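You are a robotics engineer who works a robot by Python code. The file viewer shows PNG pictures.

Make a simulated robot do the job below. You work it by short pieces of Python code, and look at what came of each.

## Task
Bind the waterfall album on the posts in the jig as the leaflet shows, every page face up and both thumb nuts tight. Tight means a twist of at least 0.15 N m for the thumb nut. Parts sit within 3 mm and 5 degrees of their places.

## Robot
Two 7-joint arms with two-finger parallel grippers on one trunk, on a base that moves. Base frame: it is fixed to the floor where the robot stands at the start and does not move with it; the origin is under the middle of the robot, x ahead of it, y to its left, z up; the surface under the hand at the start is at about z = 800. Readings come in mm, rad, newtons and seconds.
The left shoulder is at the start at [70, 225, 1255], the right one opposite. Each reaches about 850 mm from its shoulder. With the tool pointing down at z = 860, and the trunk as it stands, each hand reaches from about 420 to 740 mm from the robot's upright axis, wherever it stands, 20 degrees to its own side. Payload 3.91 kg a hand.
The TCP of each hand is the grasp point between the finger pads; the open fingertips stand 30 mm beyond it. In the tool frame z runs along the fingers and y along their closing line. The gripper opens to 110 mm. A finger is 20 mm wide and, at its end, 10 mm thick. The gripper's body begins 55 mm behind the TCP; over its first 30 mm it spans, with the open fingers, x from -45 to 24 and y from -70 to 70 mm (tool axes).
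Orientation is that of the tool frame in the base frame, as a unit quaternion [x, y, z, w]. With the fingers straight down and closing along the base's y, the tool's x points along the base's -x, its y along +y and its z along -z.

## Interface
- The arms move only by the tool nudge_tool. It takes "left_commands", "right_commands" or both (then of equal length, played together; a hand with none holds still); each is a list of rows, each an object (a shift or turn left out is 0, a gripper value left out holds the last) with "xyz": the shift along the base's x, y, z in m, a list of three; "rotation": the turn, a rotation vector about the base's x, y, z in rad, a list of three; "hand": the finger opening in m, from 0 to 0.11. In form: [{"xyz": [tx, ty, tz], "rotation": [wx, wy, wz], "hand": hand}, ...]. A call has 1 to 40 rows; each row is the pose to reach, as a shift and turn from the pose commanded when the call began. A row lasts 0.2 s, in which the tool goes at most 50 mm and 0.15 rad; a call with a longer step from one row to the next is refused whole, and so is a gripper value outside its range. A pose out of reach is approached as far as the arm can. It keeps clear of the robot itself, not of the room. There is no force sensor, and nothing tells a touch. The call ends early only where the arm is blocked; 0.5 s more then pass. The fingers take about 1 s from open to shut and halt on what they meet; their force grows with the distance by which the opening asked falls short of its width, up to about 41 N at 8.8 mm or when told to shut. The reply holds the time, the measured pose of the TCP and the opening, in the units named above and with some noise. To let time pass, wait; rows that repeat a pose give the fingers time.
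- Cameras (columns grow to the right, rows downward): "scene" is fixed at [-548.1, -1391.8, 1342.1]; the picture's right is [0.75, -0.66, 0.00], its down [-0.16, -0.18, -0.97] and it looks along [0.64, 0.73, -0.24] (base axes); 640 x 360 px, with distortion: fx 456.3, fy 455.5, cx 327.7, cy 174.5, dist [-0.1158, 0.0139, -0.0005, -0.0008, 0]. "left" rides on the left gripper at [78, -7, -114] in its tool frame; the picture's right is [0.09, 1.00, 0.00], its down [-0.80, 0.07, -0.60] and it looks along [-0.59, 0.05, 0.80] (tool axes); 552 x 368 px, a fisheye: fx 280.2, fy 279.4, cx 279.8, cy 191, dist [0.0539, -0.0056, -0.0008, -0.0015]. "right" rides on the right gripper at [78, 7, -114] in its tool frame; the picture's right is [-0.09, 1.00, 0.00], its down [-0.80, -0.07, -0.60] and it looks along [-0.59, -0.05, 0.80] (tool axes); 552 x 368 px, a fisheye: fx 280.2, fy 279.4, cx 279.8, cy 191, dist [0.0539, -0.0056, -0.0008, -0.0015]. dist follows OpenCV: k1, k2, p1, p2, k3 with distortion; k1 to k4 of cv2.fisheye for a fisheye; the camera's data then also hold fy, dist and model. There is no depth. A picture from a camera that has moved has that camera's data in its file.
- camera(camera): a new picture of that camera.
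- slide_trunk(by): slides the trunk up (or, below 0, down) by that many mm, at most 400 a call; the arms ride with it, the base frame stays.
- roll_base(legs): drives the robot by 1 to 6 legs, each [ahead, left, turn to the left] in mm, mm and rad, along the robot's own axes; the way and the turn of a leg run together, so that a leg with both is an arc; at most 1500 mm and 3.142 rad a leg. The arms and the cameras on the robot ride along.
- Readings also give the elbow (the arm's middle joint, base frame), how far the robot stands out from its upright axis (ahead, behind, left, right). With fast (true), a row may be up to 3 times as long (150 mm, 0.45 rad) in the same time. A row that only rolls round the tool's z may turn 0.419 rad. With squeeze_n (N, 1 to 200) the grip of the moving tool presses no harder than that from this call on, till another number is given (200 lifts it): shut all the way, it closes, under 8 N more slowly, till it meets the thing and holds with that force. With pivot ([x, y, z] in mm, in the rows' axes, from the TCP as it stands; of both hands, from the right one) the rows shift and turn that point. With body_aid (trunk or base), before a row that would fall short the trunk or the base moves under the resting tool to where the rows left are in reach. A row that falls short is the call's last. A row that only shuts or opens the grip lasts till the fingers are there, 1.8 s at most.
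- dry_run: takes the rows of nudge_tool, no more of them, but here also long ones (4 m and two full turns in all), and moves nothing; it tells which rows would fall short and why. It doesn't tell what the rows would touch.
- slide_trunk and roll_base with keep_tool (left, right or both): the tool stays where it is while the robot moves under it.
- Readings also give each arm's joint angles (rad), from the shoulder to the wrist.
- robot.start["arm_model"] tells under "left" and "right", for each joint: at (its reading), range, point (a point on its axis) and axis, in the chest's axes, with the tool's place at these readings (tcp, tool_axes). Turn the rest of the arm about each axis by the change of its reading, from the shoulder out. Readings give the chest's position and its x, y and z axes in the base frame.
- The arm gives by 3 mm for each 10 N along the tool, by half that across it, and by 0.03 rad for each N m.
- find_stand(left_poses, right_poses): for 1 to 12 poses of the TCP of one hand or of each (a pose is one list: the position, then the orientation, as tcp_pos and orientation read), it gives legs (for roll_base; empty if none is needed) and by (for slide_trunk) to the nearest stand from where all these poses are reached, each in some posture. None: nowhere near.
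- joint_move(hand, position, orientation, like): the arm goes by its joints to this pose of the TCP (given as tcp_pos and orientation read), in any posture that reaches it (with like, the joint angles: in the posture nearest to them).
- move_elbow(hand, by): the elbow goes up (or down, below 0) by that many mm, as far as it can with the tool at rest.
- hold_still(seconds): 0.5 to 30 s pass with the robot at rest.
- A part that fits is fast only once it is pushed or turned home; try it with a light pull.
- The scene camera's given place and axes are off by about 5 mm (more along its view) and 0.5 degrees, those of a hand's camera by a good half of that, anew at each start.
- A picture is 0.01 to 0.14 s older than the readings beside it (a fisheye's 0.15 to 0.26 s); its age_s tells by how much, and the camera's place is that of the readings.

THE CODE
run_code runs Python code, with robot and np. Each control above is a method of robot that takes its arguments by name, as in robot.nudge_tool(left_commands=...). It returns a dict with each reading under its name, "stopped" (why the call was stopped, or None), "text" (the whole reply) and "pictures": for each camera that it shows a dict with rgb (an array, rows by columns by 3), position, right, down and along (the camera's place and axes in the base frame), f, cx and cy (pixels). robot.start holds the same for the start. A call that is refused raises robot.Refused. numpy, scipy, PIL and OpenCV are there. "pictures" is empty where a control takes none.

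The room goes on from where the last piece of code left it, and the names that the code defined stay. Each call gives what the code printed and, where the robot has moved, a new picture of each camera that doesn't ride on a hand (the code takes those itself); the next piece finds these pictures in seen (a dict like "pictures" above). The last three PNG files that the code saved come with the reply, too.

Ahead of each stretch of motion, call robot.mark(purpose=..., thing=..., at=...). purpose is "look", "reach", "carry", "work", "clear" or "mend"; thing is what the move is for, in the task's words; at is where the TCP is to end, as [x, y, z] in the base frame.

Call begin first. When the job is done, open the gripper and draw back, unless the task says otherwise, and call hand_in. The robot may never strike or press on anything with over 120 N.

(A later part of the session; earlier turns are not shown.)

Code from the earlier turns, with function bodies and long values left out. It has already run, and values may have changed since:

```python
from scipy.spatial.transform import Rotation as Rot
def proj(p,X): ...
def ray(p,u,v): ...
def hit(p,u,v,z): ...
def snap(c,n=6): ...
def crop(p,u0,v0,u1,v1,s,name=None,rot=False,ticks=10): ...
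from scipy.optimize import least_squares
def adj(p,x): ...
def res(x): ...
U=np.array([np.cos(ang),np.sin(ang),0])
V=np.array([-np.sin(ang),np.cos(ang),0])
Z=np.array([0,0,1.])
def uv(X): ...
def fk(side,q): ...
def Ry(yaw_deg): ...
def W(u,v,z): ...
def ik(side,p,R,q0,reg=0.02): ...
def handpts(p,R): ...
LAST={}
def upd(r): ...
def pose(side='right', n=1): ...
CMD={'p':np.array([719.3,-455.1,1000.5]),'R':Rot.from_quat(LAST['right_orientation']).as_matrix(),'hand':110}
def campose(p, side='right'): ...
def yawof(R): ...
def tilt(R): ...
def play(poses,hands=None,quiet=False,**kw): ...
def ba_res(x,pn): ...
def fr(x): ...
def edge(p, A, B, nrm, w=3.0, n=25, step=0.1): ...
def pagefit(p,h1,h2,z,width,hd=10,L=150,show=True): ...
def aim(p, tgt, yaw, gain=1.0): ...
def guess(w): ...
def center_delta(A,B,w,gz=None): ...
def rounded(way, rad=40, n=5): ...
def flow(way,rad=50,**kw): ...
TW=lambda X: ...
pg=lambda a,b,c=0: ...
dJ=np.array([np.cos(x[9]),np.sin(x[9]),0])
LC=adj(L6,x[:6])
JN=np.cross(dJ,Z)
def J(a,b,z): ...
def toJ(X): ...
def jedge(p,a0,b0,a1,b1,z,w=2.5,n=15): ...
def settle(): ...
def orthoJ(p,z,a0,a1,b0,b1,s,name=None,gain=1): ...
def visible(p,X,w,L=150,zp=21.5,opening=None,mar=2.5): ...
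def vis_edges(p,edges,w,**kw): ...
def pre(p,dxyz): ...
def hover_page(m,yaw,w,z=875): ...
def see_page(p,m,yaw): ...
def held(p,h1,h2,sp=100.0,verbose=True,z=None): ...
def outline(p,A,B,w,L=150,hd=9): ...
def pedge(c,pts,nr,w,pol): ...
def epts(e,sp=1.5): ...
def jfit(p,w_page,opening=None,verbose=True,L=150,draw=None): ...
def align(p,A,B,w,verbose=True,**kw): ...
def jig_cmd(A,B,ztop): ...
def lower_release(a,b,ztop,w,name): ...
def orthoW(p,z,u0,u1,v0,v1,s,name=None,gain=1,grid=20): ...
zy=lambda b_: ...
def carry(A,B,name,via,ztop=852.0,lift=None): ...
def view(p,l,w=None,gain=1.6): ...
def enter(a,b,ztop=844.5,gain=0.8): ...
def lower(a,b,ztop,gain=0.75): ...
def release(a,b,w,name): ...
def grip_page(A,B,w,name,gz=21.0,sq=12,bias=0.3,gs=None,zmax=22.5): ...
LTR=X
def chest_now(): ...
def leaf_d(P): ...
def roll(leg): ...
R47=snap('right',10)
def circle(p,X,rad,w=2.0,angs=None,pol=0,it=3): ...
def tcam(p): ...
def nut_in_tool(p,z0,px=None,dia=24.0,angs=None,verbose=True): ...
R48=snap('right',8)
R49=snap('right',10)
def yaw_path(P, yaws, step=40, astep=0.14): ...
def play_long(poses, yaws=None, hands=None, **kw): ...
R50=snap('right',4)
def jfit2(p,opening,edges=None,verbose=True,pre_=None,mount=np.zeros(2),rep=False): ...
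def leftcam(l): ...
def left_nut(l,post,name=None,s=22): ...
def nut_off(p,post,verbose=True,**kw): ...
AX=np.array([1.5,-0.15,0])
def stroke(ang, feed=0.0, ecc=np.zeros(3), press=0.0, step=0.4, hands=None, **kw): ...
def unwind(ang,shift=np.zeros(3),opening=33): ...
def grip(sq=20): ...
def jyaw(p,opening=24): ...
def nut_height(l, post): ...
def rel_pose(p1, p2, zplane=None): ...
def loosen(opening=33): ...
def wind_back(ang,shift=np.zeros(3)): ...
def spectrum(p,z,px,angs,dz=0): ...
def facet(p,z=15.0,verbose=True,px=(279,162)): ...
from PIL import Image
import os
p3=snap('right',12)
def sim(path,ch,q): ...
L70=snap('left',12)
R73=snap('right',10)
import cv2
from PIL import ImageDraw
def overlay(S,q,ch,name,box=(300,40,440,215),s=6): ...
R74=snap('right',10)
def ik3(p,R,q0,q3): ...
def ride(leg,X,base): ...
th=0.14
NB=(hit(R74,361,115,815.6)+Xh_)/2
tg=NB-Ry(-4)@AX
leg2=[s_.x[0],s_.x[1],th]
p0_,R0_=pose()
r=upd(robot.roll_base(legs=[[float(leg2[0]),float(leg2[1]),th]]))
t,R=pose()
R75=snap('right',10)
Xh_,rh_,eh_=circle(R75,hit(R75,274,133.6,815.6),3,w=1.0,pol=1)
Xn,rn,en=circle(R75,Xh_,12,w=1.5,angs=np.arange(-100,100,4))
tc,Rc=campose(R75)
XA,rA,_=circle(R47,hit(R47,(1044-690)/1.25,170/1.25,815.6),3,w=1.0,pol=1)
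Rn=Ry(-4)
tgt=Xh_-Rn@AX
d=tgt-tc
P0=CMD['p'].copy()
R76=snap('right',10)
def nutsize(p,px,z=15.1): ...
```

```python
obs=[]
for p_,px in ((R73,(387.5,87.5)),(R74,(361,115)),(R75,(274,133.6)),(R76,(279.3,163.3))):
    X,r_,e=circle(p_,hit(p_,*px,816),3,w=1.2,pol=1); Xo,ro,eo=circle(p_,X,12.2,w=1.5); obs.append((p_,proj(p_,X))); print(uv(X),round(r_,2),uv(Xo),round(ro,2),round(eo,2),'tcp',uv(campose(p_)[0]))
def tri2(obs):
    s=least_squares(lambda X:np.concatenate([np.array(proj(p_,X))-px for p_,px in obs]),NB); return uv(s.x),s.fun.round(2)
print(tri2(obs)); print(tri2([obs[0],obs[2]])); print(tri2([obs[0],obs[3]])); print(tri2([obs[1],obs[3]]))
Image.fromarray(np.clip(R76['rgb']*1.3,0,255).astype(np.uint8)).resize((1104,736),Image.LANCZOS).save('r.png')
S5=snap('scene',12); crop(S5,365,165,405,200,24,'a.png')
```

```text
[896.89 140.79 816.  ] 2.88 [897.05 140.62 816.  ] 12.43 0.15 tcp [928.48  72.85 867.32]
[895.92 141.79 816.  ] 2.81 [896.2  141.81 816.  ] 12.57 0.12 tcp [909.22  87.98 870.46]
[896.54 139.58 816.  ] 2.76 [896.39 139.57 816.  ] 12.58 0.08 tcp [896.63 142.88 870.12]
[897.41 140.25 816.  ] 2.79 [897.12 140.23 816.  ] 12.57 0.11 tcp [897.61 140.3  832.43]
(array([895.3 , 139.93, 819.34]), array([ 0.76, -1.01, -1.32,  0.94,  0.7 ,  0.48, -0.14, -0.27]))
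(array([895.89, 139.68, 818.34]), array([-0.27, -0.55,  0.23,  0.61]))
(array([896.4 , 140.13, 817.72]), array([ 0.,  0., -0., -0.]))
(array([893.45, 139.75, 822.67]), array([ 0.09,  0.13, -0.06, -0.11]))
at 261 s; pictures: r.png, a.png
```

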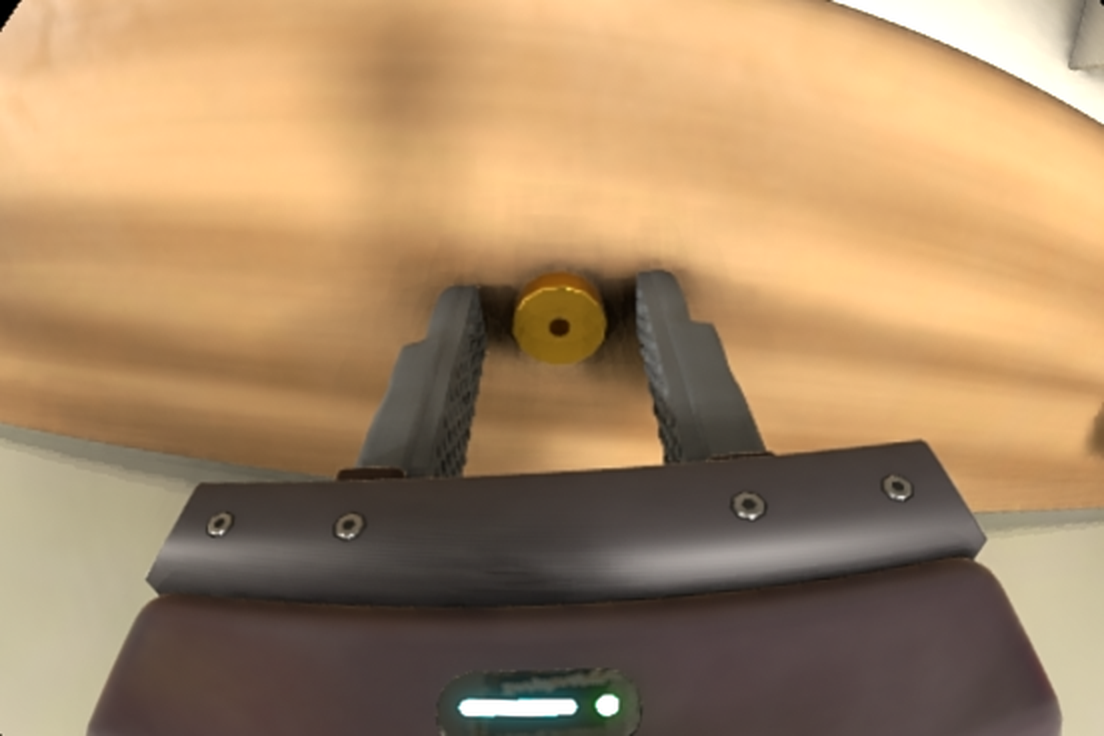

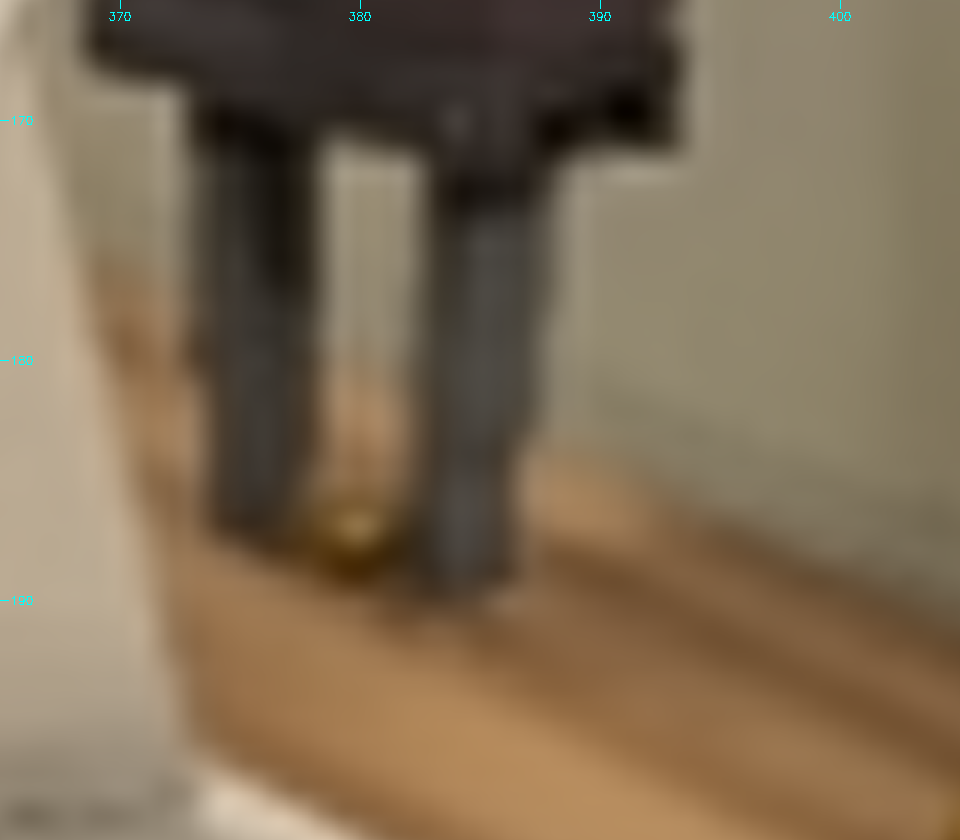

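```python
robot.mark(purpose='reach',thing='second thumb nut',at=(CMD['p']+Z*2).round(1).tolist())
P1_=CMD['p']+Z*2.0
play([(P1_,CMD['R']),(P1_,CMD['R'])],hands=[34,0],squeeze_n=20); settle()
R77=snap('right',12); print(nutsize(R77,(279.2,162))); print(LAST['right_opening'])
crop(R77,235,115,325,205,8,'r1.png'); crop(R49,235,115,325,205,8,'r2.png')
def side(n1,n2,out):
    A=Image.open(n1); B=Image.open(n2); C=Image.new('RGB',(A.width+B.width,max(A.height,B.height))); C.paste(A,(0,0)); C.paste(B,(A.width,0)); os.remove(n1); os.remove(n2); C.save(out)
side('r1.png','r2.png','r.png')
```

```text
t 262.0 tcp uv [899.26 138.68 835.8 ] err [-0.11 -0.09  0.8 ] yaw -3.9 tilt [-5.  3.] open 24.0 q [ 1.25 -0.09 -1.81  0.58 -1.18  0.    2.48] chest 1307.7
(array([279.29, 161.16]), array([ 2.21,  0.1 , 15.1 ]), np.float64(2.76), array([ 2.19,  0.03, 15.1 ]), np.float64(12.09), np.float64(0.1))
24.0
at 263 s; pictures: scene, r.png
```

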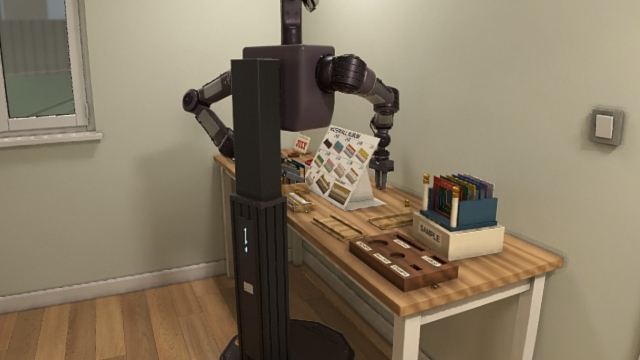

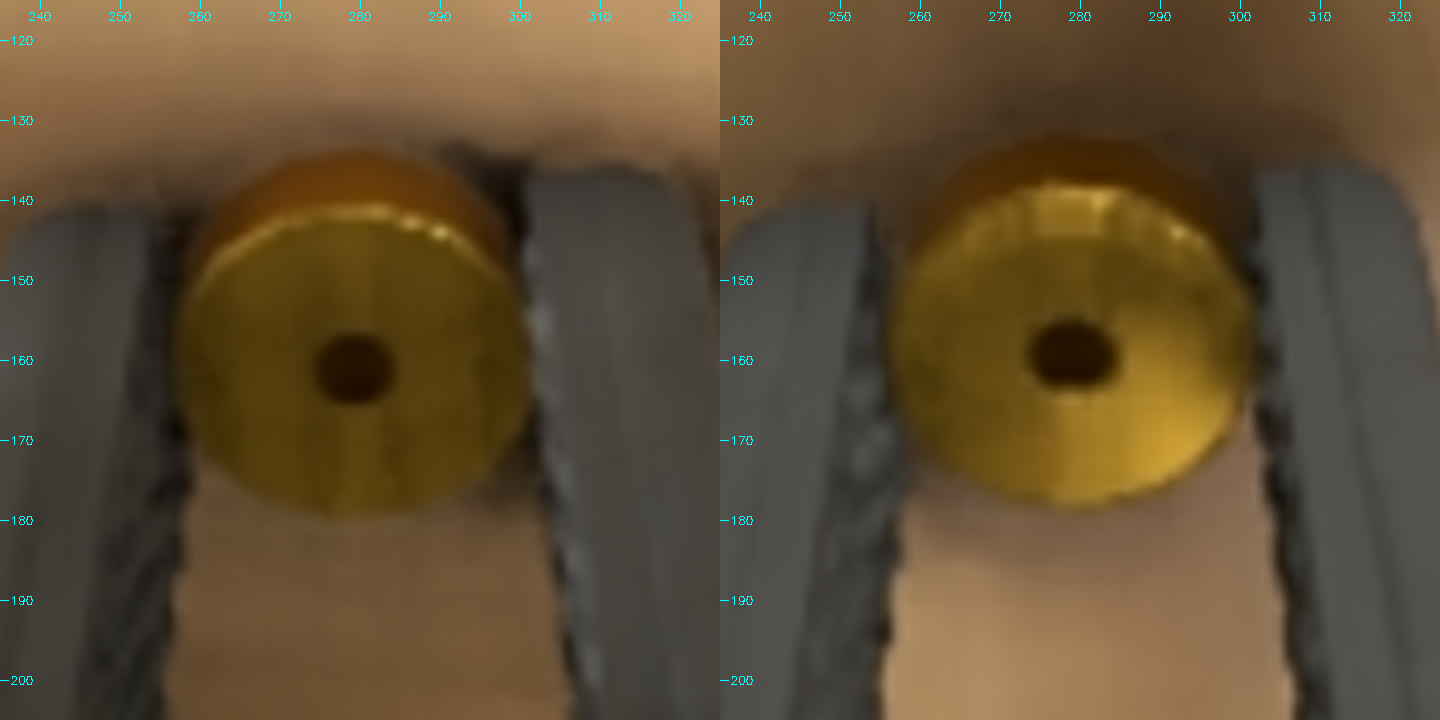

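```python
P=[CMD['p'],W(897,137,872),W(893,20,885),W(885,-175,915)]; Y=[-4,-2,38,90]
poses=yaw_path(P,Y,step=38); print(len(poses))
qn=np.array(LAST['right_joint angles']); ch=chest_now(); Rb=np.array(LAST['chest axes']).T; q=qn.copy()
for p_,R_ in poses:
    q,e1,e2=ik('right',Rb.T@(p_-ch),Rb.T@R_,q); _,_,Pt,_=fk('right',q); Pt=Pt@Rb.T+ch; fore=np.array([Pt[3]+(Pt[4]-Pt[3])*s for s in np.linspace(0,1,12)]); hp=handpts(p_,R_)
    print(uv(p_).round(),round(yawof(R_)),q.round(2),'w4',uv(Pt[4]).round(),'fore',leaf_d(fore).min().round(),'hand',leaf_d(hp).min().round(),'umax',(hp@U).max().round())
print(play_long(poses,dry=True))
base=np.array([337.5,-158.5,0.133]); home=np.array([204.0,-50.5,-0.004]); th=home[2]-base[2]
d=Rot.from_euler('z',-(base[2]+th/2)).as_matrix()@np.r_[home[:2]-base[:2],0]; leg3=[d[0],d[1],th]; print(leg3)
tl,Rl=pose('left'); hl=handpts(tl,Rl); hr=handpts(*poses[-1])
for f in np.linspace(0,1,6):
    lg=[x*f for x in leg3]; H=np.array([uv(x) for x in ride(lg,hl,base)]); Hr=ride(lg,hr,base)
    print(round(f,1),'left max v',H[H[:,1].argmax()].round(),'right tcp',uv(ride(lg,poses[-1][0],base)[0]).round(),'leaf',leaf_d(Hr).min().round(),'min v',(Hr@V).min().round())
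```

```text
16
[899. 139. 840.] -4 [ 1.25 -0.1  -1.82  0.56 -1.19  0.01  2.46] w4 [ 898.  139. 1105.] fore 114.0 hand 71.0 umax 957.0
[898. 137. 855.] -3 [ 1.28 -0.05 -1.8   0.65 -1.21 -0.    2.48] w4 [ 898.  137. 1120.] fore 127.0 hand 64.0 umax 957.0
[897. 125. 870.] 2 [ 1.32  0.04 -1.78  0.81 -1.23 -0.03  2.45] w4 [ 899.  124. 1135.] fore 141.0 hand 58.0 umax 961.0
[896. 103. 876.] 10 [ 1.33  0.14 -1.78  0.95 -1.24 -0.05  2.36] w4 [ 900.  102. 1141.] fore 149.0 hand 58.0 umax 966.0
[895.  80. 878.] 17 [ 1.34  0.23 -1.77  1.07 -1.24 -0.08  2.25] w4 [ 900.   78. 1143.] fore 153.0 hand 62.0 umax 971.0
[894.  57. 881.] 25 [ 1.35  0.32 -1.77  1.17 -1.24 -0.09  2.12] w4 [ 901.   55. 1146.] fore 157.0 hand 68.0 umax 974.0
[893.  33. 884.] 33 [ 1.35  0.4  -1.77  1.27 -1.24 -0.11  1.99] w4 [ 901.   31. 1148.] fore 159.0 hand 75.0 umax 976.0
[892.   7. 887.] 41 [ 1.36  0.49 -1.77  1.36 -1.24 -0.12  1.85] w4 [ 901.    4. 1152.] fore 162.0 hand 86.0 umax 976.0
[891. -22. 891.] 49 [ 1.36  0.59 -1.77  1.45 -1.24 -0.13  1.7 ] w4 [ 901.  -25. 1156.] fore 165.0 hand 85.0 umax 974.0
[890. -51. 896.] 57 [ 1.37  0.68 -1.77  1.53 -1.24 -0.14  1.55] w4 [ 900.  -55. 1160.] fore 169.0 hand 82.0 umax 970.0
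[889. -81. 901.] 65 [ 1.37  0.78 -1.77  1.61 -1.23 -0.15  1.38] w4 [ 899.  -85. 1165.] fore 174.0 hand 87.0 umax 965.0
[ 888. -111.  905.] 73 [ 1.38  0.87 -1.77  1.67 -1.23 -0.15  1.21] w4 [ 898. -115. 1169.] fore 183.0 hand 80.0 umax 959.0
[ 886. -139.  909.] 80 [ 1.38  0.96 -1.77  1.72 -1.23 -0.15  1.04] w4 [ 897. -143. 1173.] fore 195.0 hand 84.0 umax 959.0
[ 886. -159.  913.] 86 [ 1.38  1.03 -1.77  1.75 -1.23 -0.15  0.91] w4 [ 896. -164. 1177.] fore 206.0 hand 98.0 umax 959.0
[ 885. -171.  914.] 89 [ 1.39  1.06 -1.77  1.76 -1.23 -0.15  0.83] w4 [ 895. -176. 1178.] fore 213.0 hand 109.0 umax 959.0
[ 885. -175.  915.] 90 [ 1.39  1.08 -1.77  1.77 -1.23 -0.15  0.8 ] w4 [ 895. -180. 1179.] fore 215.0 hand 113.0 umax 959.0
every row is in reach
[np.float64(-126.26122861875926), np.float64(116.38020513679042), np.float64(-0.137)]
0.0 left max v [388. 191. 946.] right tcp [ 885. -175.  915.] leaf 113.0 min v -281.0
0.2 left max v [363. 202. 946.] right tcp [ 850. -177.  915.] leaf 99.0 min v -284.0
0.4 left max v [338. 214. 946.] right tcp [ 814. -178.  915.] leaf 92.0 min v -286.0
0.6 left max v [314. 227. 946.] right tcp [ 779. -179.  915.] leaf 90.0 min v -287.0
0.8 left max v [289. 240. 946.] right tcp [ 743. -178.  915.] leaf 91.0 min v -286.0
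1.0 left max v [265. 254. 946.] right tcp [ 708. -176.  915.] leaf 73.0 min v -285.0
at 263 s; pictures: scene
```

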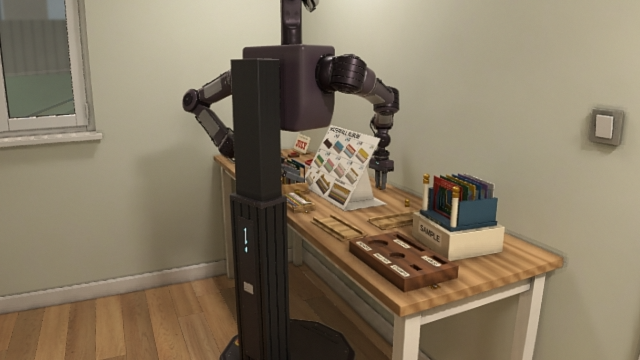

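```python
P=[CMD['p'],W(896,137,872),W(882,20,885),W(882,-175,915)]; Y=[-4,-2,38,90]
poses=yaw_path(P,Y,step=38)
print(min(leaf_d(handpts(*x)).min() for x in poses),max((handpts(*x)@U).max() for x in poses))
robot.mark(purpose='carry',thing='second thumb nut',at=P[-1].round(1).tolist())
r=play_long(poses); settle()
R78=snap('right',12); print(nutsize(R78,(279.2,161))); print(LAST['right_opening'])
Image.fromarray(np.clip(R78['rgb'],0,255).astype(np.uint8)).resize((1104,736),Image.LANCZOS).save('r.png')
```

```text
54.72559234706681 966.2884532952471
t 266.7 tcp uv [ 880.76 -176.75  916.4 ] err [-1.24 -1.75  1.4 ] yaw 90.0 tilt [-4. -2.] open 24.0 q [ 1.68  1.03 -2.13  1.83 -1.1  -0.07  0.9 ]
(array([279.49, 160.93]), array([ 2.35,  0.22, 15.1 ]), np.float64(3.11), array([ 2.17,  0.13, 15.1 ]), np.float64(11.52), np.float64(0.1))
24.0
at 267 s; pictures: scene, r.png
```

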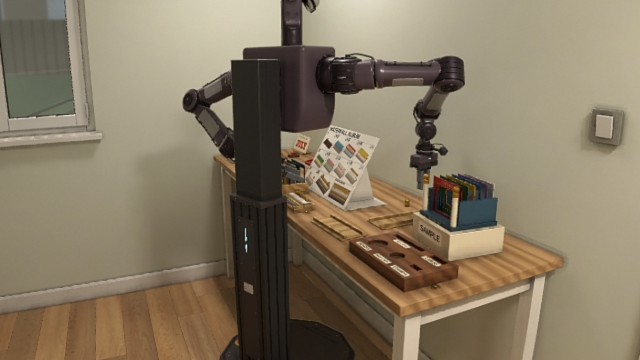

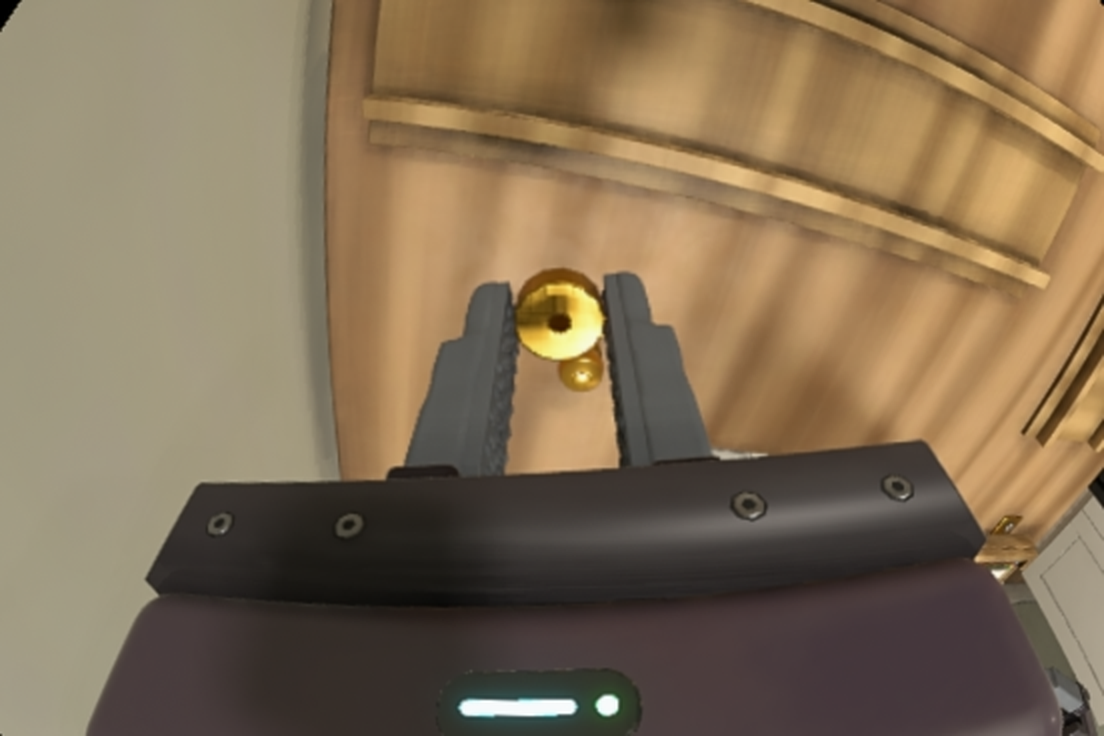

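```python
print(LAST['robot x, y, heading'],LAST['chest position'],LAST['chest axes'][0])
robot.mark(purpose='carry',thing='second thumb nut',at=W(705,-177,915).round(1).tolist())
p0_,R0_=pose()
r=upd(robot.roll_base(legs=[[float(x) for x in leg3]])); settle(); print(r['stopped'],LAST)
t,R=pose(); print('tcp',uv(t),yawof(R),tilt(R),'left',uv(pose('left')[0]))
CMD['p']=CMD['p']+(t-p0_)*[1,1,0]; CMD['R']=Ry(yawof(CMD['R'])+yawof(R)-yawof(R0_))
L79=snap('left',14); crop(L79,215,45,375,115,8,'l.png')
R79=snap('right',10); print(nutsize(R79,(279.2,161)))
```

```text
[336.6, -159.5, 0.136] [341.2, -160.3, 1305.0] [0.9916, 0.1296, -0.002]
None {'stopped': None, 'clock': 269.8, 'left_tcp_pos': [359.8, 50.5, 923.9], 'left_orientation': [0.268, 0.794, -0.176, 0.516], 'left_opening': 110.1, 'left_joint angles': [-0.635, 1.154, -1.262, 2.281, 0.857, 0.175, 0.134], 'left_elbow': [189.0, 436.8, 1190.0], 'right_tcp_pos': [626.4, -354.4, 916.1], 'right_orientation': [-0.66, 0.751, 0.001, -0.001], 'right_opening': 24.0, 'right_joint angles': [1.676, 1.031, -2.135, 1.831, -1.1, -0.065, 0.899], 'right_elbow': [439.5, -524.0, 1310.7], 'trunk travel left (down, up)': [-800.0, 140.0], 'robot x, y, heading': [200.7, -50.0, 0.003], 'stands out': [487.0, 265.0, 561.0, 552.0], 'chest position': [200.2, -53.6, 1304.3], 'chest axes': [[1.0, 0.0018, -0.0018], [-0.0018, 1.0, 0.0002], [0.0018, -0.0002, 1.0]], "right joints allow a turn about the tool's z of": [2.094, -4.014]}
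tcp [ 698.02 -175.33  916.1 ] 82.61985167170997 [-2.77 -0.57] left [333.47 144.23 923.9 ]
(array([279.34, 160.99]), array([ 2.32,  0.13, 15.1 ]), np.float64(3.14), array([ 2.34,  0.02, 15.1 ]), np.float64(11.57), np.float64(0.09))
at 270 s; pictures: scene, l.png
```

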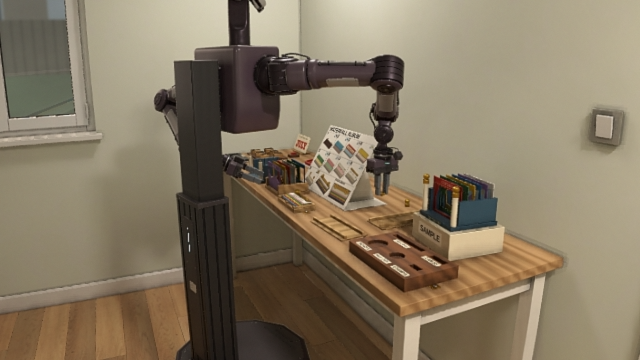

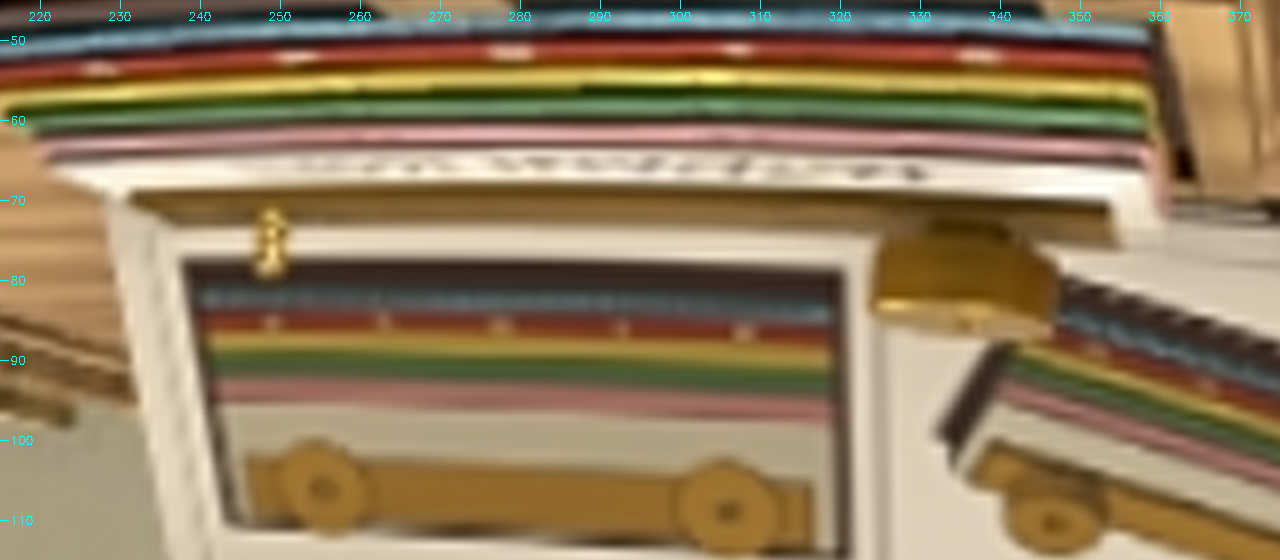

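```python
def gray(p): return np.clip(p['rgb'].mean(-1),0,255).astype(np.uint8)
def retie(ref,refc,new):
    s=4; g0=cv2.resize(gray(ref),None,fx=s,fy=s,interpolation=cv2.INTER_CUBIC); g1=cv2.resize(gray(new),None,fx=s,fy=s,interpolation=cv2.INTER_CUBIC)
    m=np.zeros_like(g0); m[10*s:118*s,170*s:375*s]=255
    pts=cv2.goodFeaturesToTrack(g0,150,0.02,14,mask=m,blockSize=12); p1,st,er=cv2.calcOpticalFlowPyrLK(g0,g1,pts,None,winSize=(31,31),maxLevel=2)
    a=(pts[:,0]+0.5)/s-0.5; b=(p1[:,0]+0.5)/s-0.5; X=[];PX=[]
    nl=np.cross(V,LTR-W(614,-66,800)); nl/=np.linalg.norm(nl)
    for a_,b_,ok in zip(a,b,st[:,0]):
        if not ok: continue
        Y=hit(refc,*a_,834.0); j=toJ(Y)
        if -85<j[0]<14 and -32<j[1]<132 and a_[1]<73: X.append(hit(refc,*a_,836+min(0,j[0]+32)*0.3)); PX.append(b_)
        elif a_[1]>77 and 236<a_[0] and not(318<a_[0]<350 and a_[1]<90) and not(240<a_[0]<254 and a_[1]<82):
            r_=ray(refc,*a_); o=np.array(refc['position']); X.append(o+r_*((LTR-o)@nl)/(r_@nl)); PX.append(b_)
    f=lambda x:np.r_[np.concatenate([np.array(proj(adj(refc,x),X_))-px for X_,px in zip(X,PX)])/0.2,x[:3]/0.01,x[3:]/5]
    s_=least_squares(f,np.zeros(6),x_scale=[.001]*3+[1]*3,loss='cauchy'); print(len(X),s_.x,np.median(np.abs(s_.fun))*0.2); return adj(refc,s_.x)
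LC_old=dict(LC); LC=retie(L70,LC_old,L79)
print(nut_height(L79,100),'posts px',proj(LC,J(0,0,847.3)),proj(LC,J(0,100,851)),'old',proj(LC_old,J(0,0,847.3)),proj(LC_old,J(0,100,851)))
q_=tcam(R79); Xh,rh,eh=circle(q_,hit(q_,279.3,161,15.1),3,w=1.5,pol=1); NUT=Xh.copy(); print(NUT)
Rt=Ry(344.6); hovB=J(0,0,882)-(Rt@NUT)*[1,1,0]
P=[CMD['p'],W(560,-140,915),hovB+Z*18,hovB]; Y=[yawof(CMD['R']),205,335,344.6]
poses=yaw_path(P,Y,step=40,astep=0.148); print(len(poses))
q=np.array(LAST['right_joint angles']); ch=chest_now(); tl,Rl=pose('left'); hl=handpts(tl,Rl)
for p_,R_ in poses[::3]+[poses[-1]]:
    q,e1,e2=ik('right',p_-ch,R_,q); hp=handpts(p_,R_)
    print(uv(p_).round(),round(yawof(R_)),q.round(2),'leaf',leaf_d(hp).min().round(),'left',np.linalg.norm(hp[:,None]-hl[None],axis=-1).min().round())
print(play_long(poses,dry=True))
```

```text
93 [ 0.    0.    0.01 -4.56 -1.6  -0.32] 0.12385930777590036
{'white/bar': 835.8, 'nut top front': 850.9, 'diff': 15.1} posts px [247.9   79.16] [333.3   84.82] old [246.08  78.32] [331.94  83.73]
[ 2.31  0.13 15.1 ]
31
[ 690. -171.  915.] 91 [ 1.67  1.02 -2.14  1.84 -1.09 -0.07  0.77] leaf 52.0 left 353.0
[ 661. -164.  915.] 116 [ 1.67  1.05 -2.15  1.94 -1.09 -0.12  0.39] leaf 33.0 left 350.0
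[ 632. -157.  915.] 142 [ 1.67  1.07 -2.16  2.04 -1.1  -0.17  0.01] leaf 38.0 left 320.0
[ 603. -150.  915.] 167 [ 1.66  1.07 -2.17  2.13 -1.1  -0.23 -0.36] leaf 51.0 left 271.0
[ 575. -142.  915.] 192 [ 1.65  1.06 -2.19  2.21 -1.1  -0.28 -0.72] leaf 70.0 left 244.0
[ 555. -122.  913.] 218 [ 1.63  0.98 -2.18  2.25 -1.1  -0.31 -1.05] leaf 104.0 left 225.0
[544. -89. 911.] 243 [ 1.6   0.84 -2.15  2.24 -1.1  -0.32 -1.36] leaf 55.0 left 193.0
[533. -55. 908.] 269 [ 1.57  0.69 -2.12  2.2  -1.11 -0.31 -1.68] leaf 50.0 left 176.0
[522. -21. 905.] -66 [ 1.55  0.55 -2.09  2.16 -1.12 -0.3  -2.01] leaf 66.0 left 154.0
[512.  12. 901.] -41 [ 1.52  0.41 -2.06  2.1  -1.14 -0.28 -2.37] leaf 91.0 left 124.0
[505.  33. 882.] -15 [ 1.47  0.32 -2.07  2.01 -1.12 -0.3  -2.8 ] leaf 112.0 left 105.0
[505.  33. 882.] -15 [ 1.47  0.32 -2.07  2.01 -1.12 -0.3  -2.8 ] leaf 112.0 left 105.0
every row is in reach
at 270 s; pictures: scene
```

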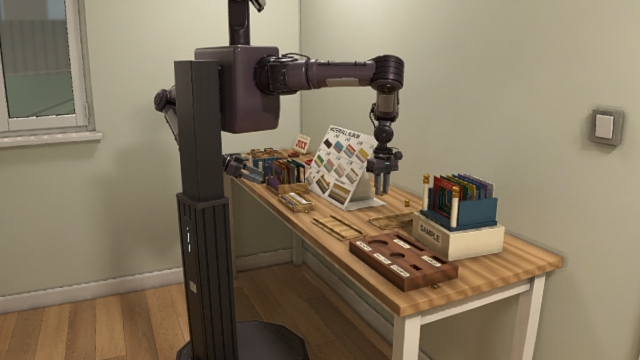

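```python
def timed(way,step=40,astep=0.147,ramp=(0.25,0.55,0.8)):
    P=np.array([w[0] for w in way]); Rs=[w[1] for w in way]; L=[0]
    for i in range(1,len(way)): L.append(L[-1]+max(np.linalg.norm(P[i]-P[i-1])/step,Rot.from_matrix(Rs[i]@Rs[i-1].T).magnitude()/astep,1e-6))
    L=np.array(L); n=int(np.ceil(L[-1]-2*sum(ramp))); w_=np.r_[ramp,np.ones(n),ramp[::-1]]; out=[]
    for s in np.cumsum(w_)/w_.sum()*L[-1]:
        i=min(max(np.searchsorted(L,s),1),len(L)-1); f=(s-L[i-1])/(L[i]-L[i-1])
        out.append((P[i-1]+f*(P[i]-P[i-1]),Rot.from_rotvec(Rot.from_matrix(Rs[i]@Rs[i-1].T).as_rotvec()*f).as_matrix()@Rs[i-1]))
    return out
Y0=338.0; Rt=Ry(Y0); hovB=J(0,0,882)-(Rt@NUT)*[1,1,0]
P=[CMD['p'],W(620,-180,915),W(535,-140,915),W(510,-50,908),hovB+Z*12,hovB]; Y=[yawof(CMD['R']),135,200,265,325,Y0]
way=rounded([(p_,Ry(y_)) for p_,y_ in zip(P,Y)],35); poses=timed(way); print(len(poses),min(leaf_d(handpts(*x)).min() for x in poses),min(np.linalg.norm(handpts(*x)[:,None]-hl[None],axis=-1).min() for x in poses))
txt=play_long(poses,dry=True); print(txt)
if txt.startswith('every'):
    robot.mark(purpose='carry',thing='second thumb nut',at=hovB.round(1).tolist())
    play_long(poses); settle()
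    R80=snap('right',12); L80=snap('left',12); print(nutsize(R80,(279.2,161)))
    Image.fromarray(np.clip(R80['rgb'],0,255).astype(np.uint8)).resize((1104,736),Image.LANCZOS).save('r.png')
    crop(L80,222,60,278,110,18,'l.png',ticks=5)
    c80,o80=nut_off(R80,0)
```

```text
34 45.69589921699486 102.47514206159019
every row is in reach
t 277.8 tcp uv [505.86  30.53 881.2 ] err [ 0.89 -2.68 -0.8 ] yaw -21.9 tilt [-0.  4.] open 24.0 q [ 1.57  0.27 -2.17  2.05 -1.02 -0.27 -2.63]
(array([279.25, 161.15]), array([ 2.23,  0.07, 15.1 ]), np.float64(2.75), array([ 2.24,  0.02, 15.1 ]), np.float64(12.11), np.float64(0.11))
jfit2 n 130 rms 0.08 adj [-0.32 -0.49  2.41] [ 0.89 -3.    0.11] tcp [  4.74  -7.25 879.94]
nut top vs post [  2.43  -6.8  864.85]
at 278 s; pictures: scene, r.png, l.png
```

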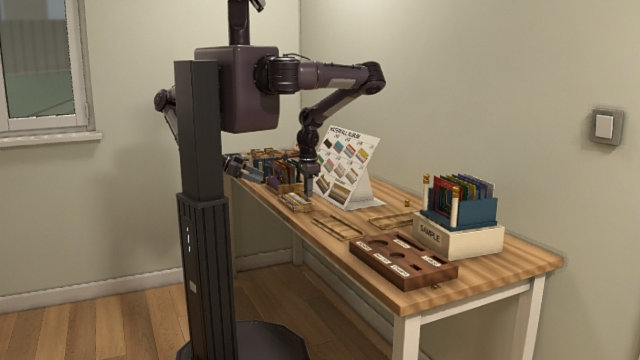

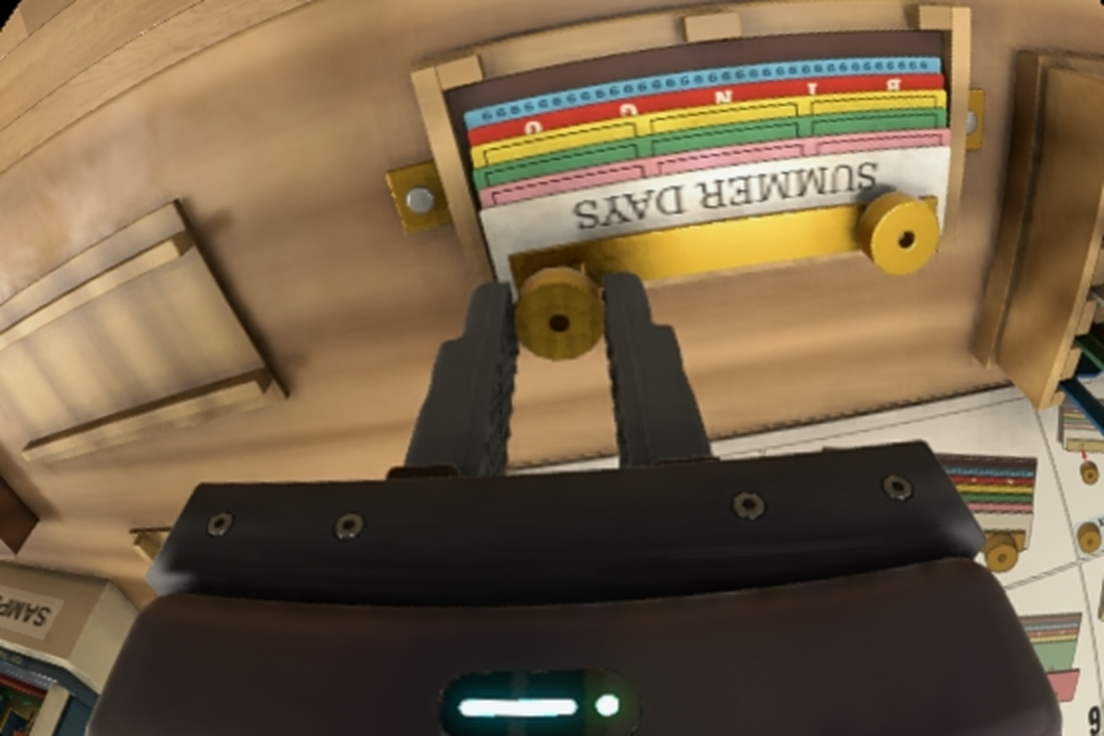

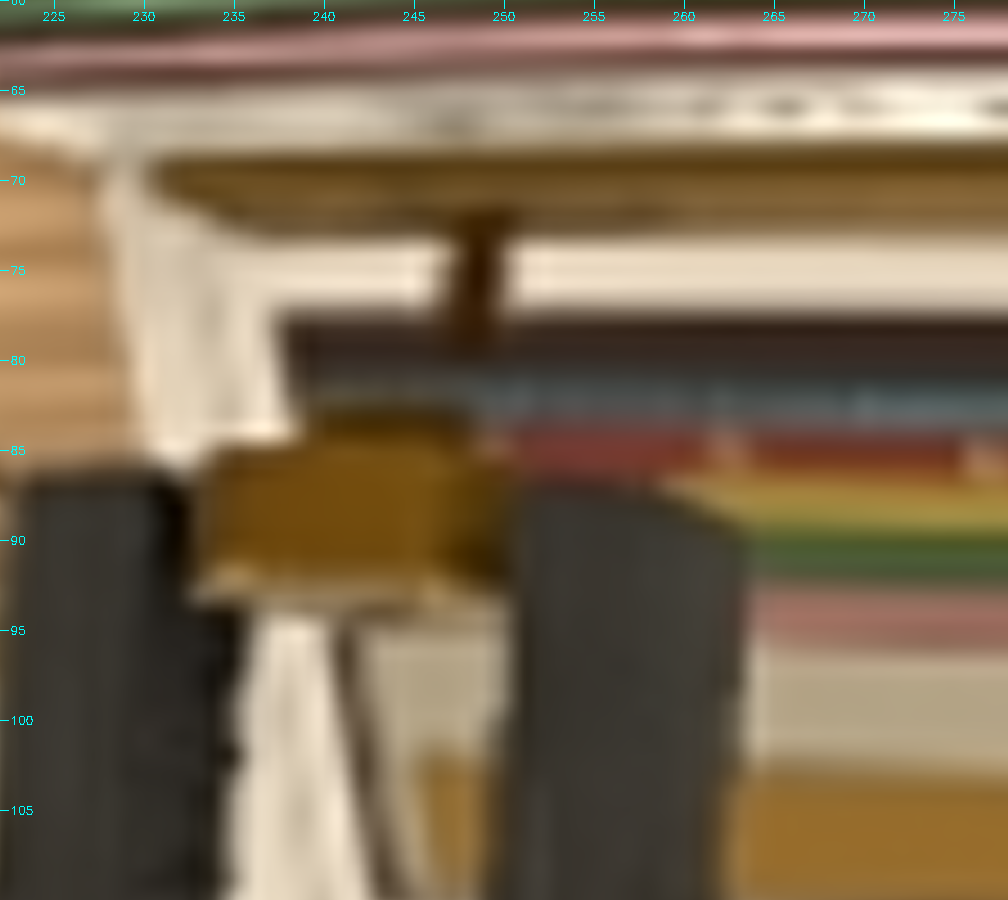

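```python
X,r_,e=circle(c80,J(0,100,851),3,w=1.5,pol=1); Xo,ro,eo=circle(c80,X,12,w=1.2,angs=np.arange(0,360,4),pol=0); print('left nut hole',toJ(X),r_,'rim',toJ(Xo),ro,eo)
def nut_left(l,a0,b0,ztop):
    c=dict(LC); c['rgb']=l['rgb']; X=J(a0,b0,ztop); v_=X-np.array(c['position']); v_[2]=0; v_/=np.linalg.norm(v_); s_=np.cross(Z,v_); out={}
    ss=np.linspace(-7,-1,7); pts=np.array([X+s_*s-v_*np.sqrt(144-s*s) for s in ss]); g,G=pedge(c,pts,Z,3.0,1); out['top']=round(ztop+float(np.median(g)),2)
    return out,c,X,v_,s_
print('A seated',nut_left(L80,0,100,851)[0],'B',nut_left(L80,o80[0],o80[1],o80[2])[0])
def drawnut(l,a0,b0,ztop,name,box=(222,60,278,110),s=18):
    c=dict(LC); im=Image.fromarray(np.clip(l['rgb']*1.5,0,255).astype(np.uint8)).crop(box).resize(((box[2]-box[0])*s,(box[3]-box[1])*s),Image.BICUBIC); d=ImageDraw.Draw(im)
    th=np.radians(np.arange(0,361,10))
    for (a_,b_),zz,rr,col in [((a0,b0),ztop,12,'cyan'),((a0,b0),ztop-8,12,'cyan'),((a0,b0),ztop-12,6,'lime'),((0,0),847.3,2.5,'red'),((0,0),839,2.5,'red')]:
        d.line([tuple((np.array(proj(c,J(a_+rr*np.cos(t),b_+rr*np.sin(t),zz)))+0.5-box[:2])*s) for t in th],fill=col)
    im.save(name)
drawnut(L80,*o80,'l.png')
drawnut(L80,0,100,851,'a.png',box=(312,60,358,100))
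```

```text
left nut hole [  0.28  99.9  851.  ] 2.746111085980461 rim [  0.    99.81 851.  ] 12.163849345434603 0.15617900191241635
A seated {'top': 851.0} B {'top': np.float64(866.95)}
at 278 s; pictures: l.png, a.png
```

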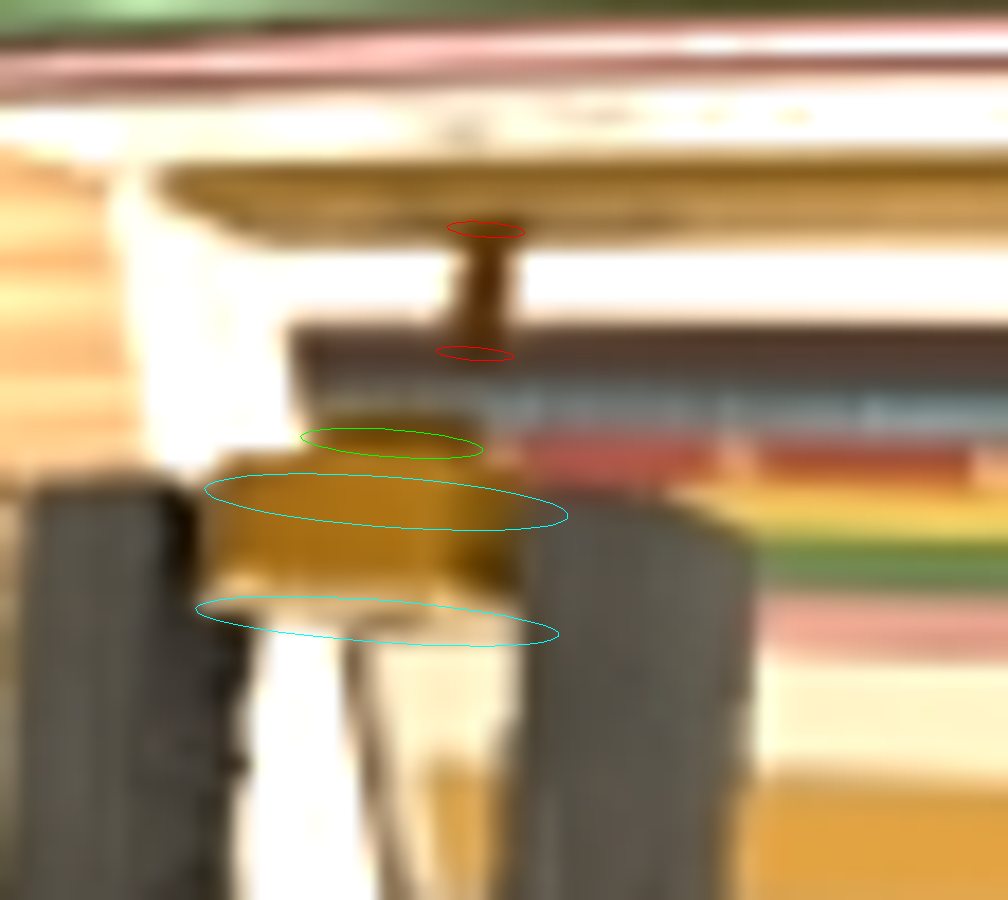

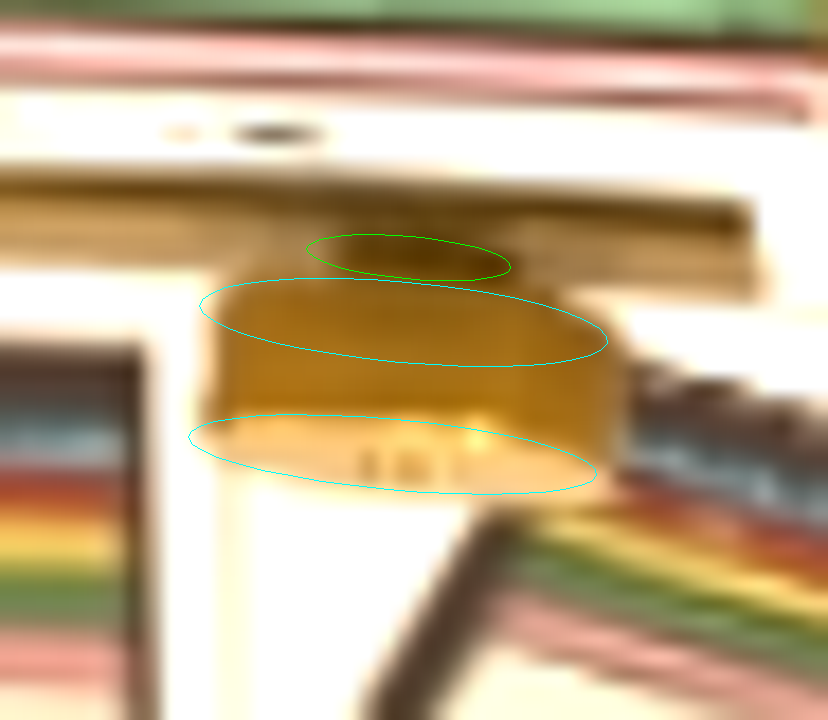

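```python
NUT=hit(tcam(R80),279.27,161.1,16.0); print(NUT)
c80,o80=nut_off(R80,0,verbose=False)
def shiftJ(a,b,z): return JN*a+dJ*b+Z*z
d=shiftJ(-o80[0],-o80[1],-1.8)
robot.mark(purpose='carry',thing='second thumb nut',at=(CMD['p']+d).round(1).tolist())
P0=CMD['p'].copy(); play([(P0+d*0.6,CMD['R']),(P0+d,CMD['R'])]); settle()
R81=snap('right',12); L81=snap('left',12); print(nutsize(R81,(279.2,161)))
c81,o81=nut_off(R81,0); drawnut(L81,*o81,'l.png')
crop(R81,235,115,325,205,10,'r.png')
```

```text
[ 1.73  0.04 16.  ]
nut top vs post [  2.99  -6.96 863.95]
t 278.9 tcp uv [501.25  36.31 879.8 ] err [-0.73 -3.86 -0.4 ] yaw -21.9 tilt [-0.  2.] open 24.0 q [ 1.56  0.25 -2.17  2.03 -1.02 -0.27 -2.61] chest 1303.6
(array([279.27, 161.14]), array([ 2.23,  0.09, 15.1 ]), np.float64(2.75), array([ 2.22,  0.02, 15.1 ]), np.float64(12.11), np.float64(0.11))
jfit2 n 131 rms 0.083 adj [-0.25 -0.53  2.41] [ 0.83 -2.22 -0.64] tcp [  1.69  -0.33 878.8 ]
nut top vs post [ -0.06  -0.05 862.81]
at 279 s; pictures: scene, l.png, r.png
```

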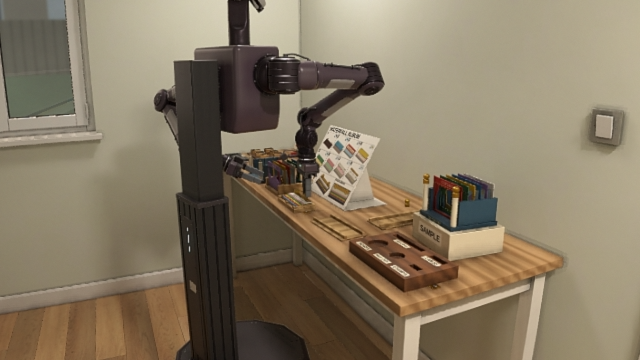

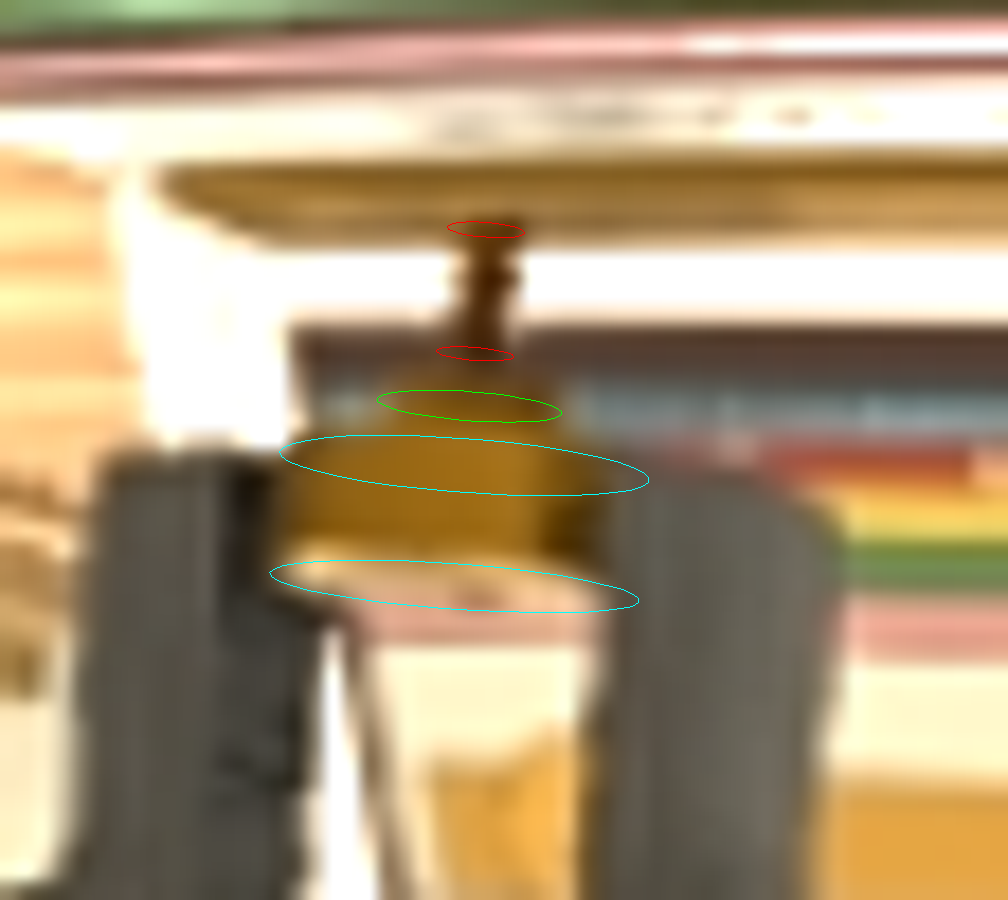

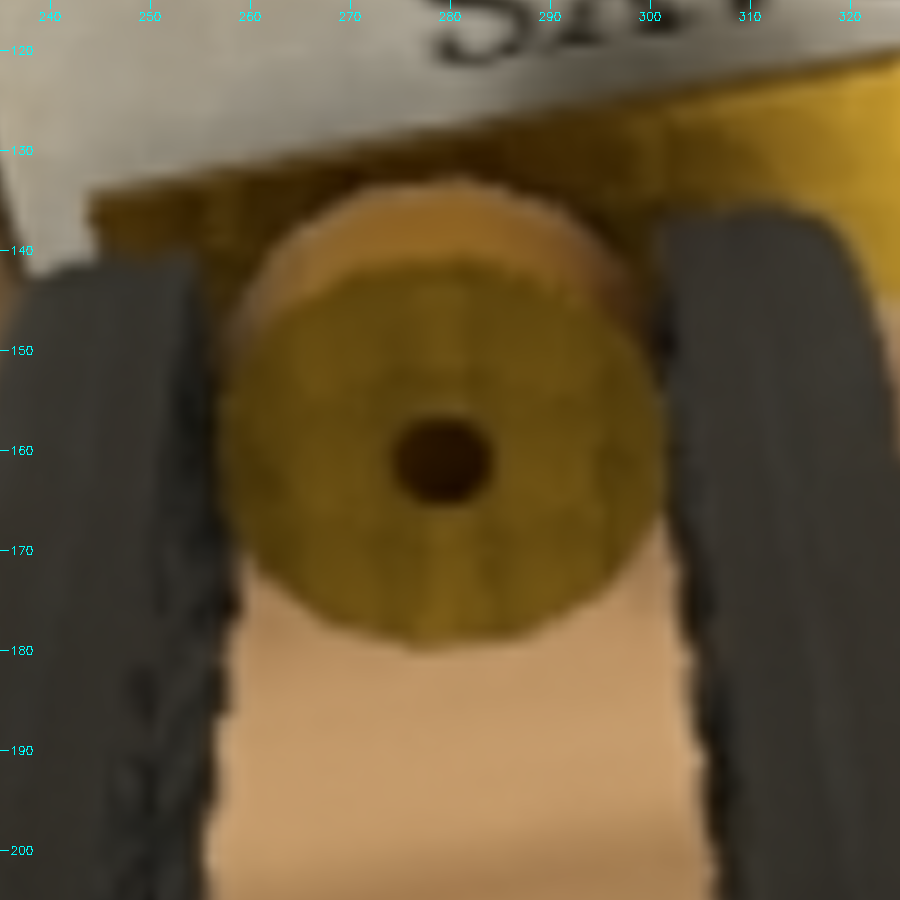

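```python
d=shiftJ(0,0,-8.0)
robot.mark(purpose='carry',thing='second thumb nut',at=(CMD['p']+d).round(1).tolist())
P0=CMD['p'].copy(); play([(P0+d*f,CMD['R']) for f in (0.3,0.55,0.8,1.0)]); settle()
R82=snap('right',12); L82=snap('left',12); print(nutsize(R82,(279.2,161)))
c82,o82=nut_off(R82,0); drawnut(L82,*o82,'l.png'); print(nut_height(L82,0))
crop(R82,235,115,325,205,10,'r.png')
```

```text
t 280.6 tcp uv [501.42  37.6  873.4 ] err [-0.57 -2.57  1.2 ] yaw -22.15 tilt [2. 4.] open 24.0 q [ 1.54  0.24 -2.18  2.01 -1.01 -0.28 -2.62] chest 1303.6
(array([279.27, 161.13]), array([ 2.24,  0.09, 15.1 ]), np.float64(2.72), array([ 2.27,  0.02, 15.1 ]), np.float64(12.1), np.float64(0.09))
jfit2 n 132 rms 0.088 adj [ 0.04 -0.27  3.78] [ 0.39 -0.94 -0.81] tcp [  1.81   0.08 870.64]
nut top vs post [  0.08   0.38 854.64]
{'white/bar': 835.8, 'nut top front': 854.4, 'diff': 18.6}
at 281 s; pictures: scene, l.png, r.png
```

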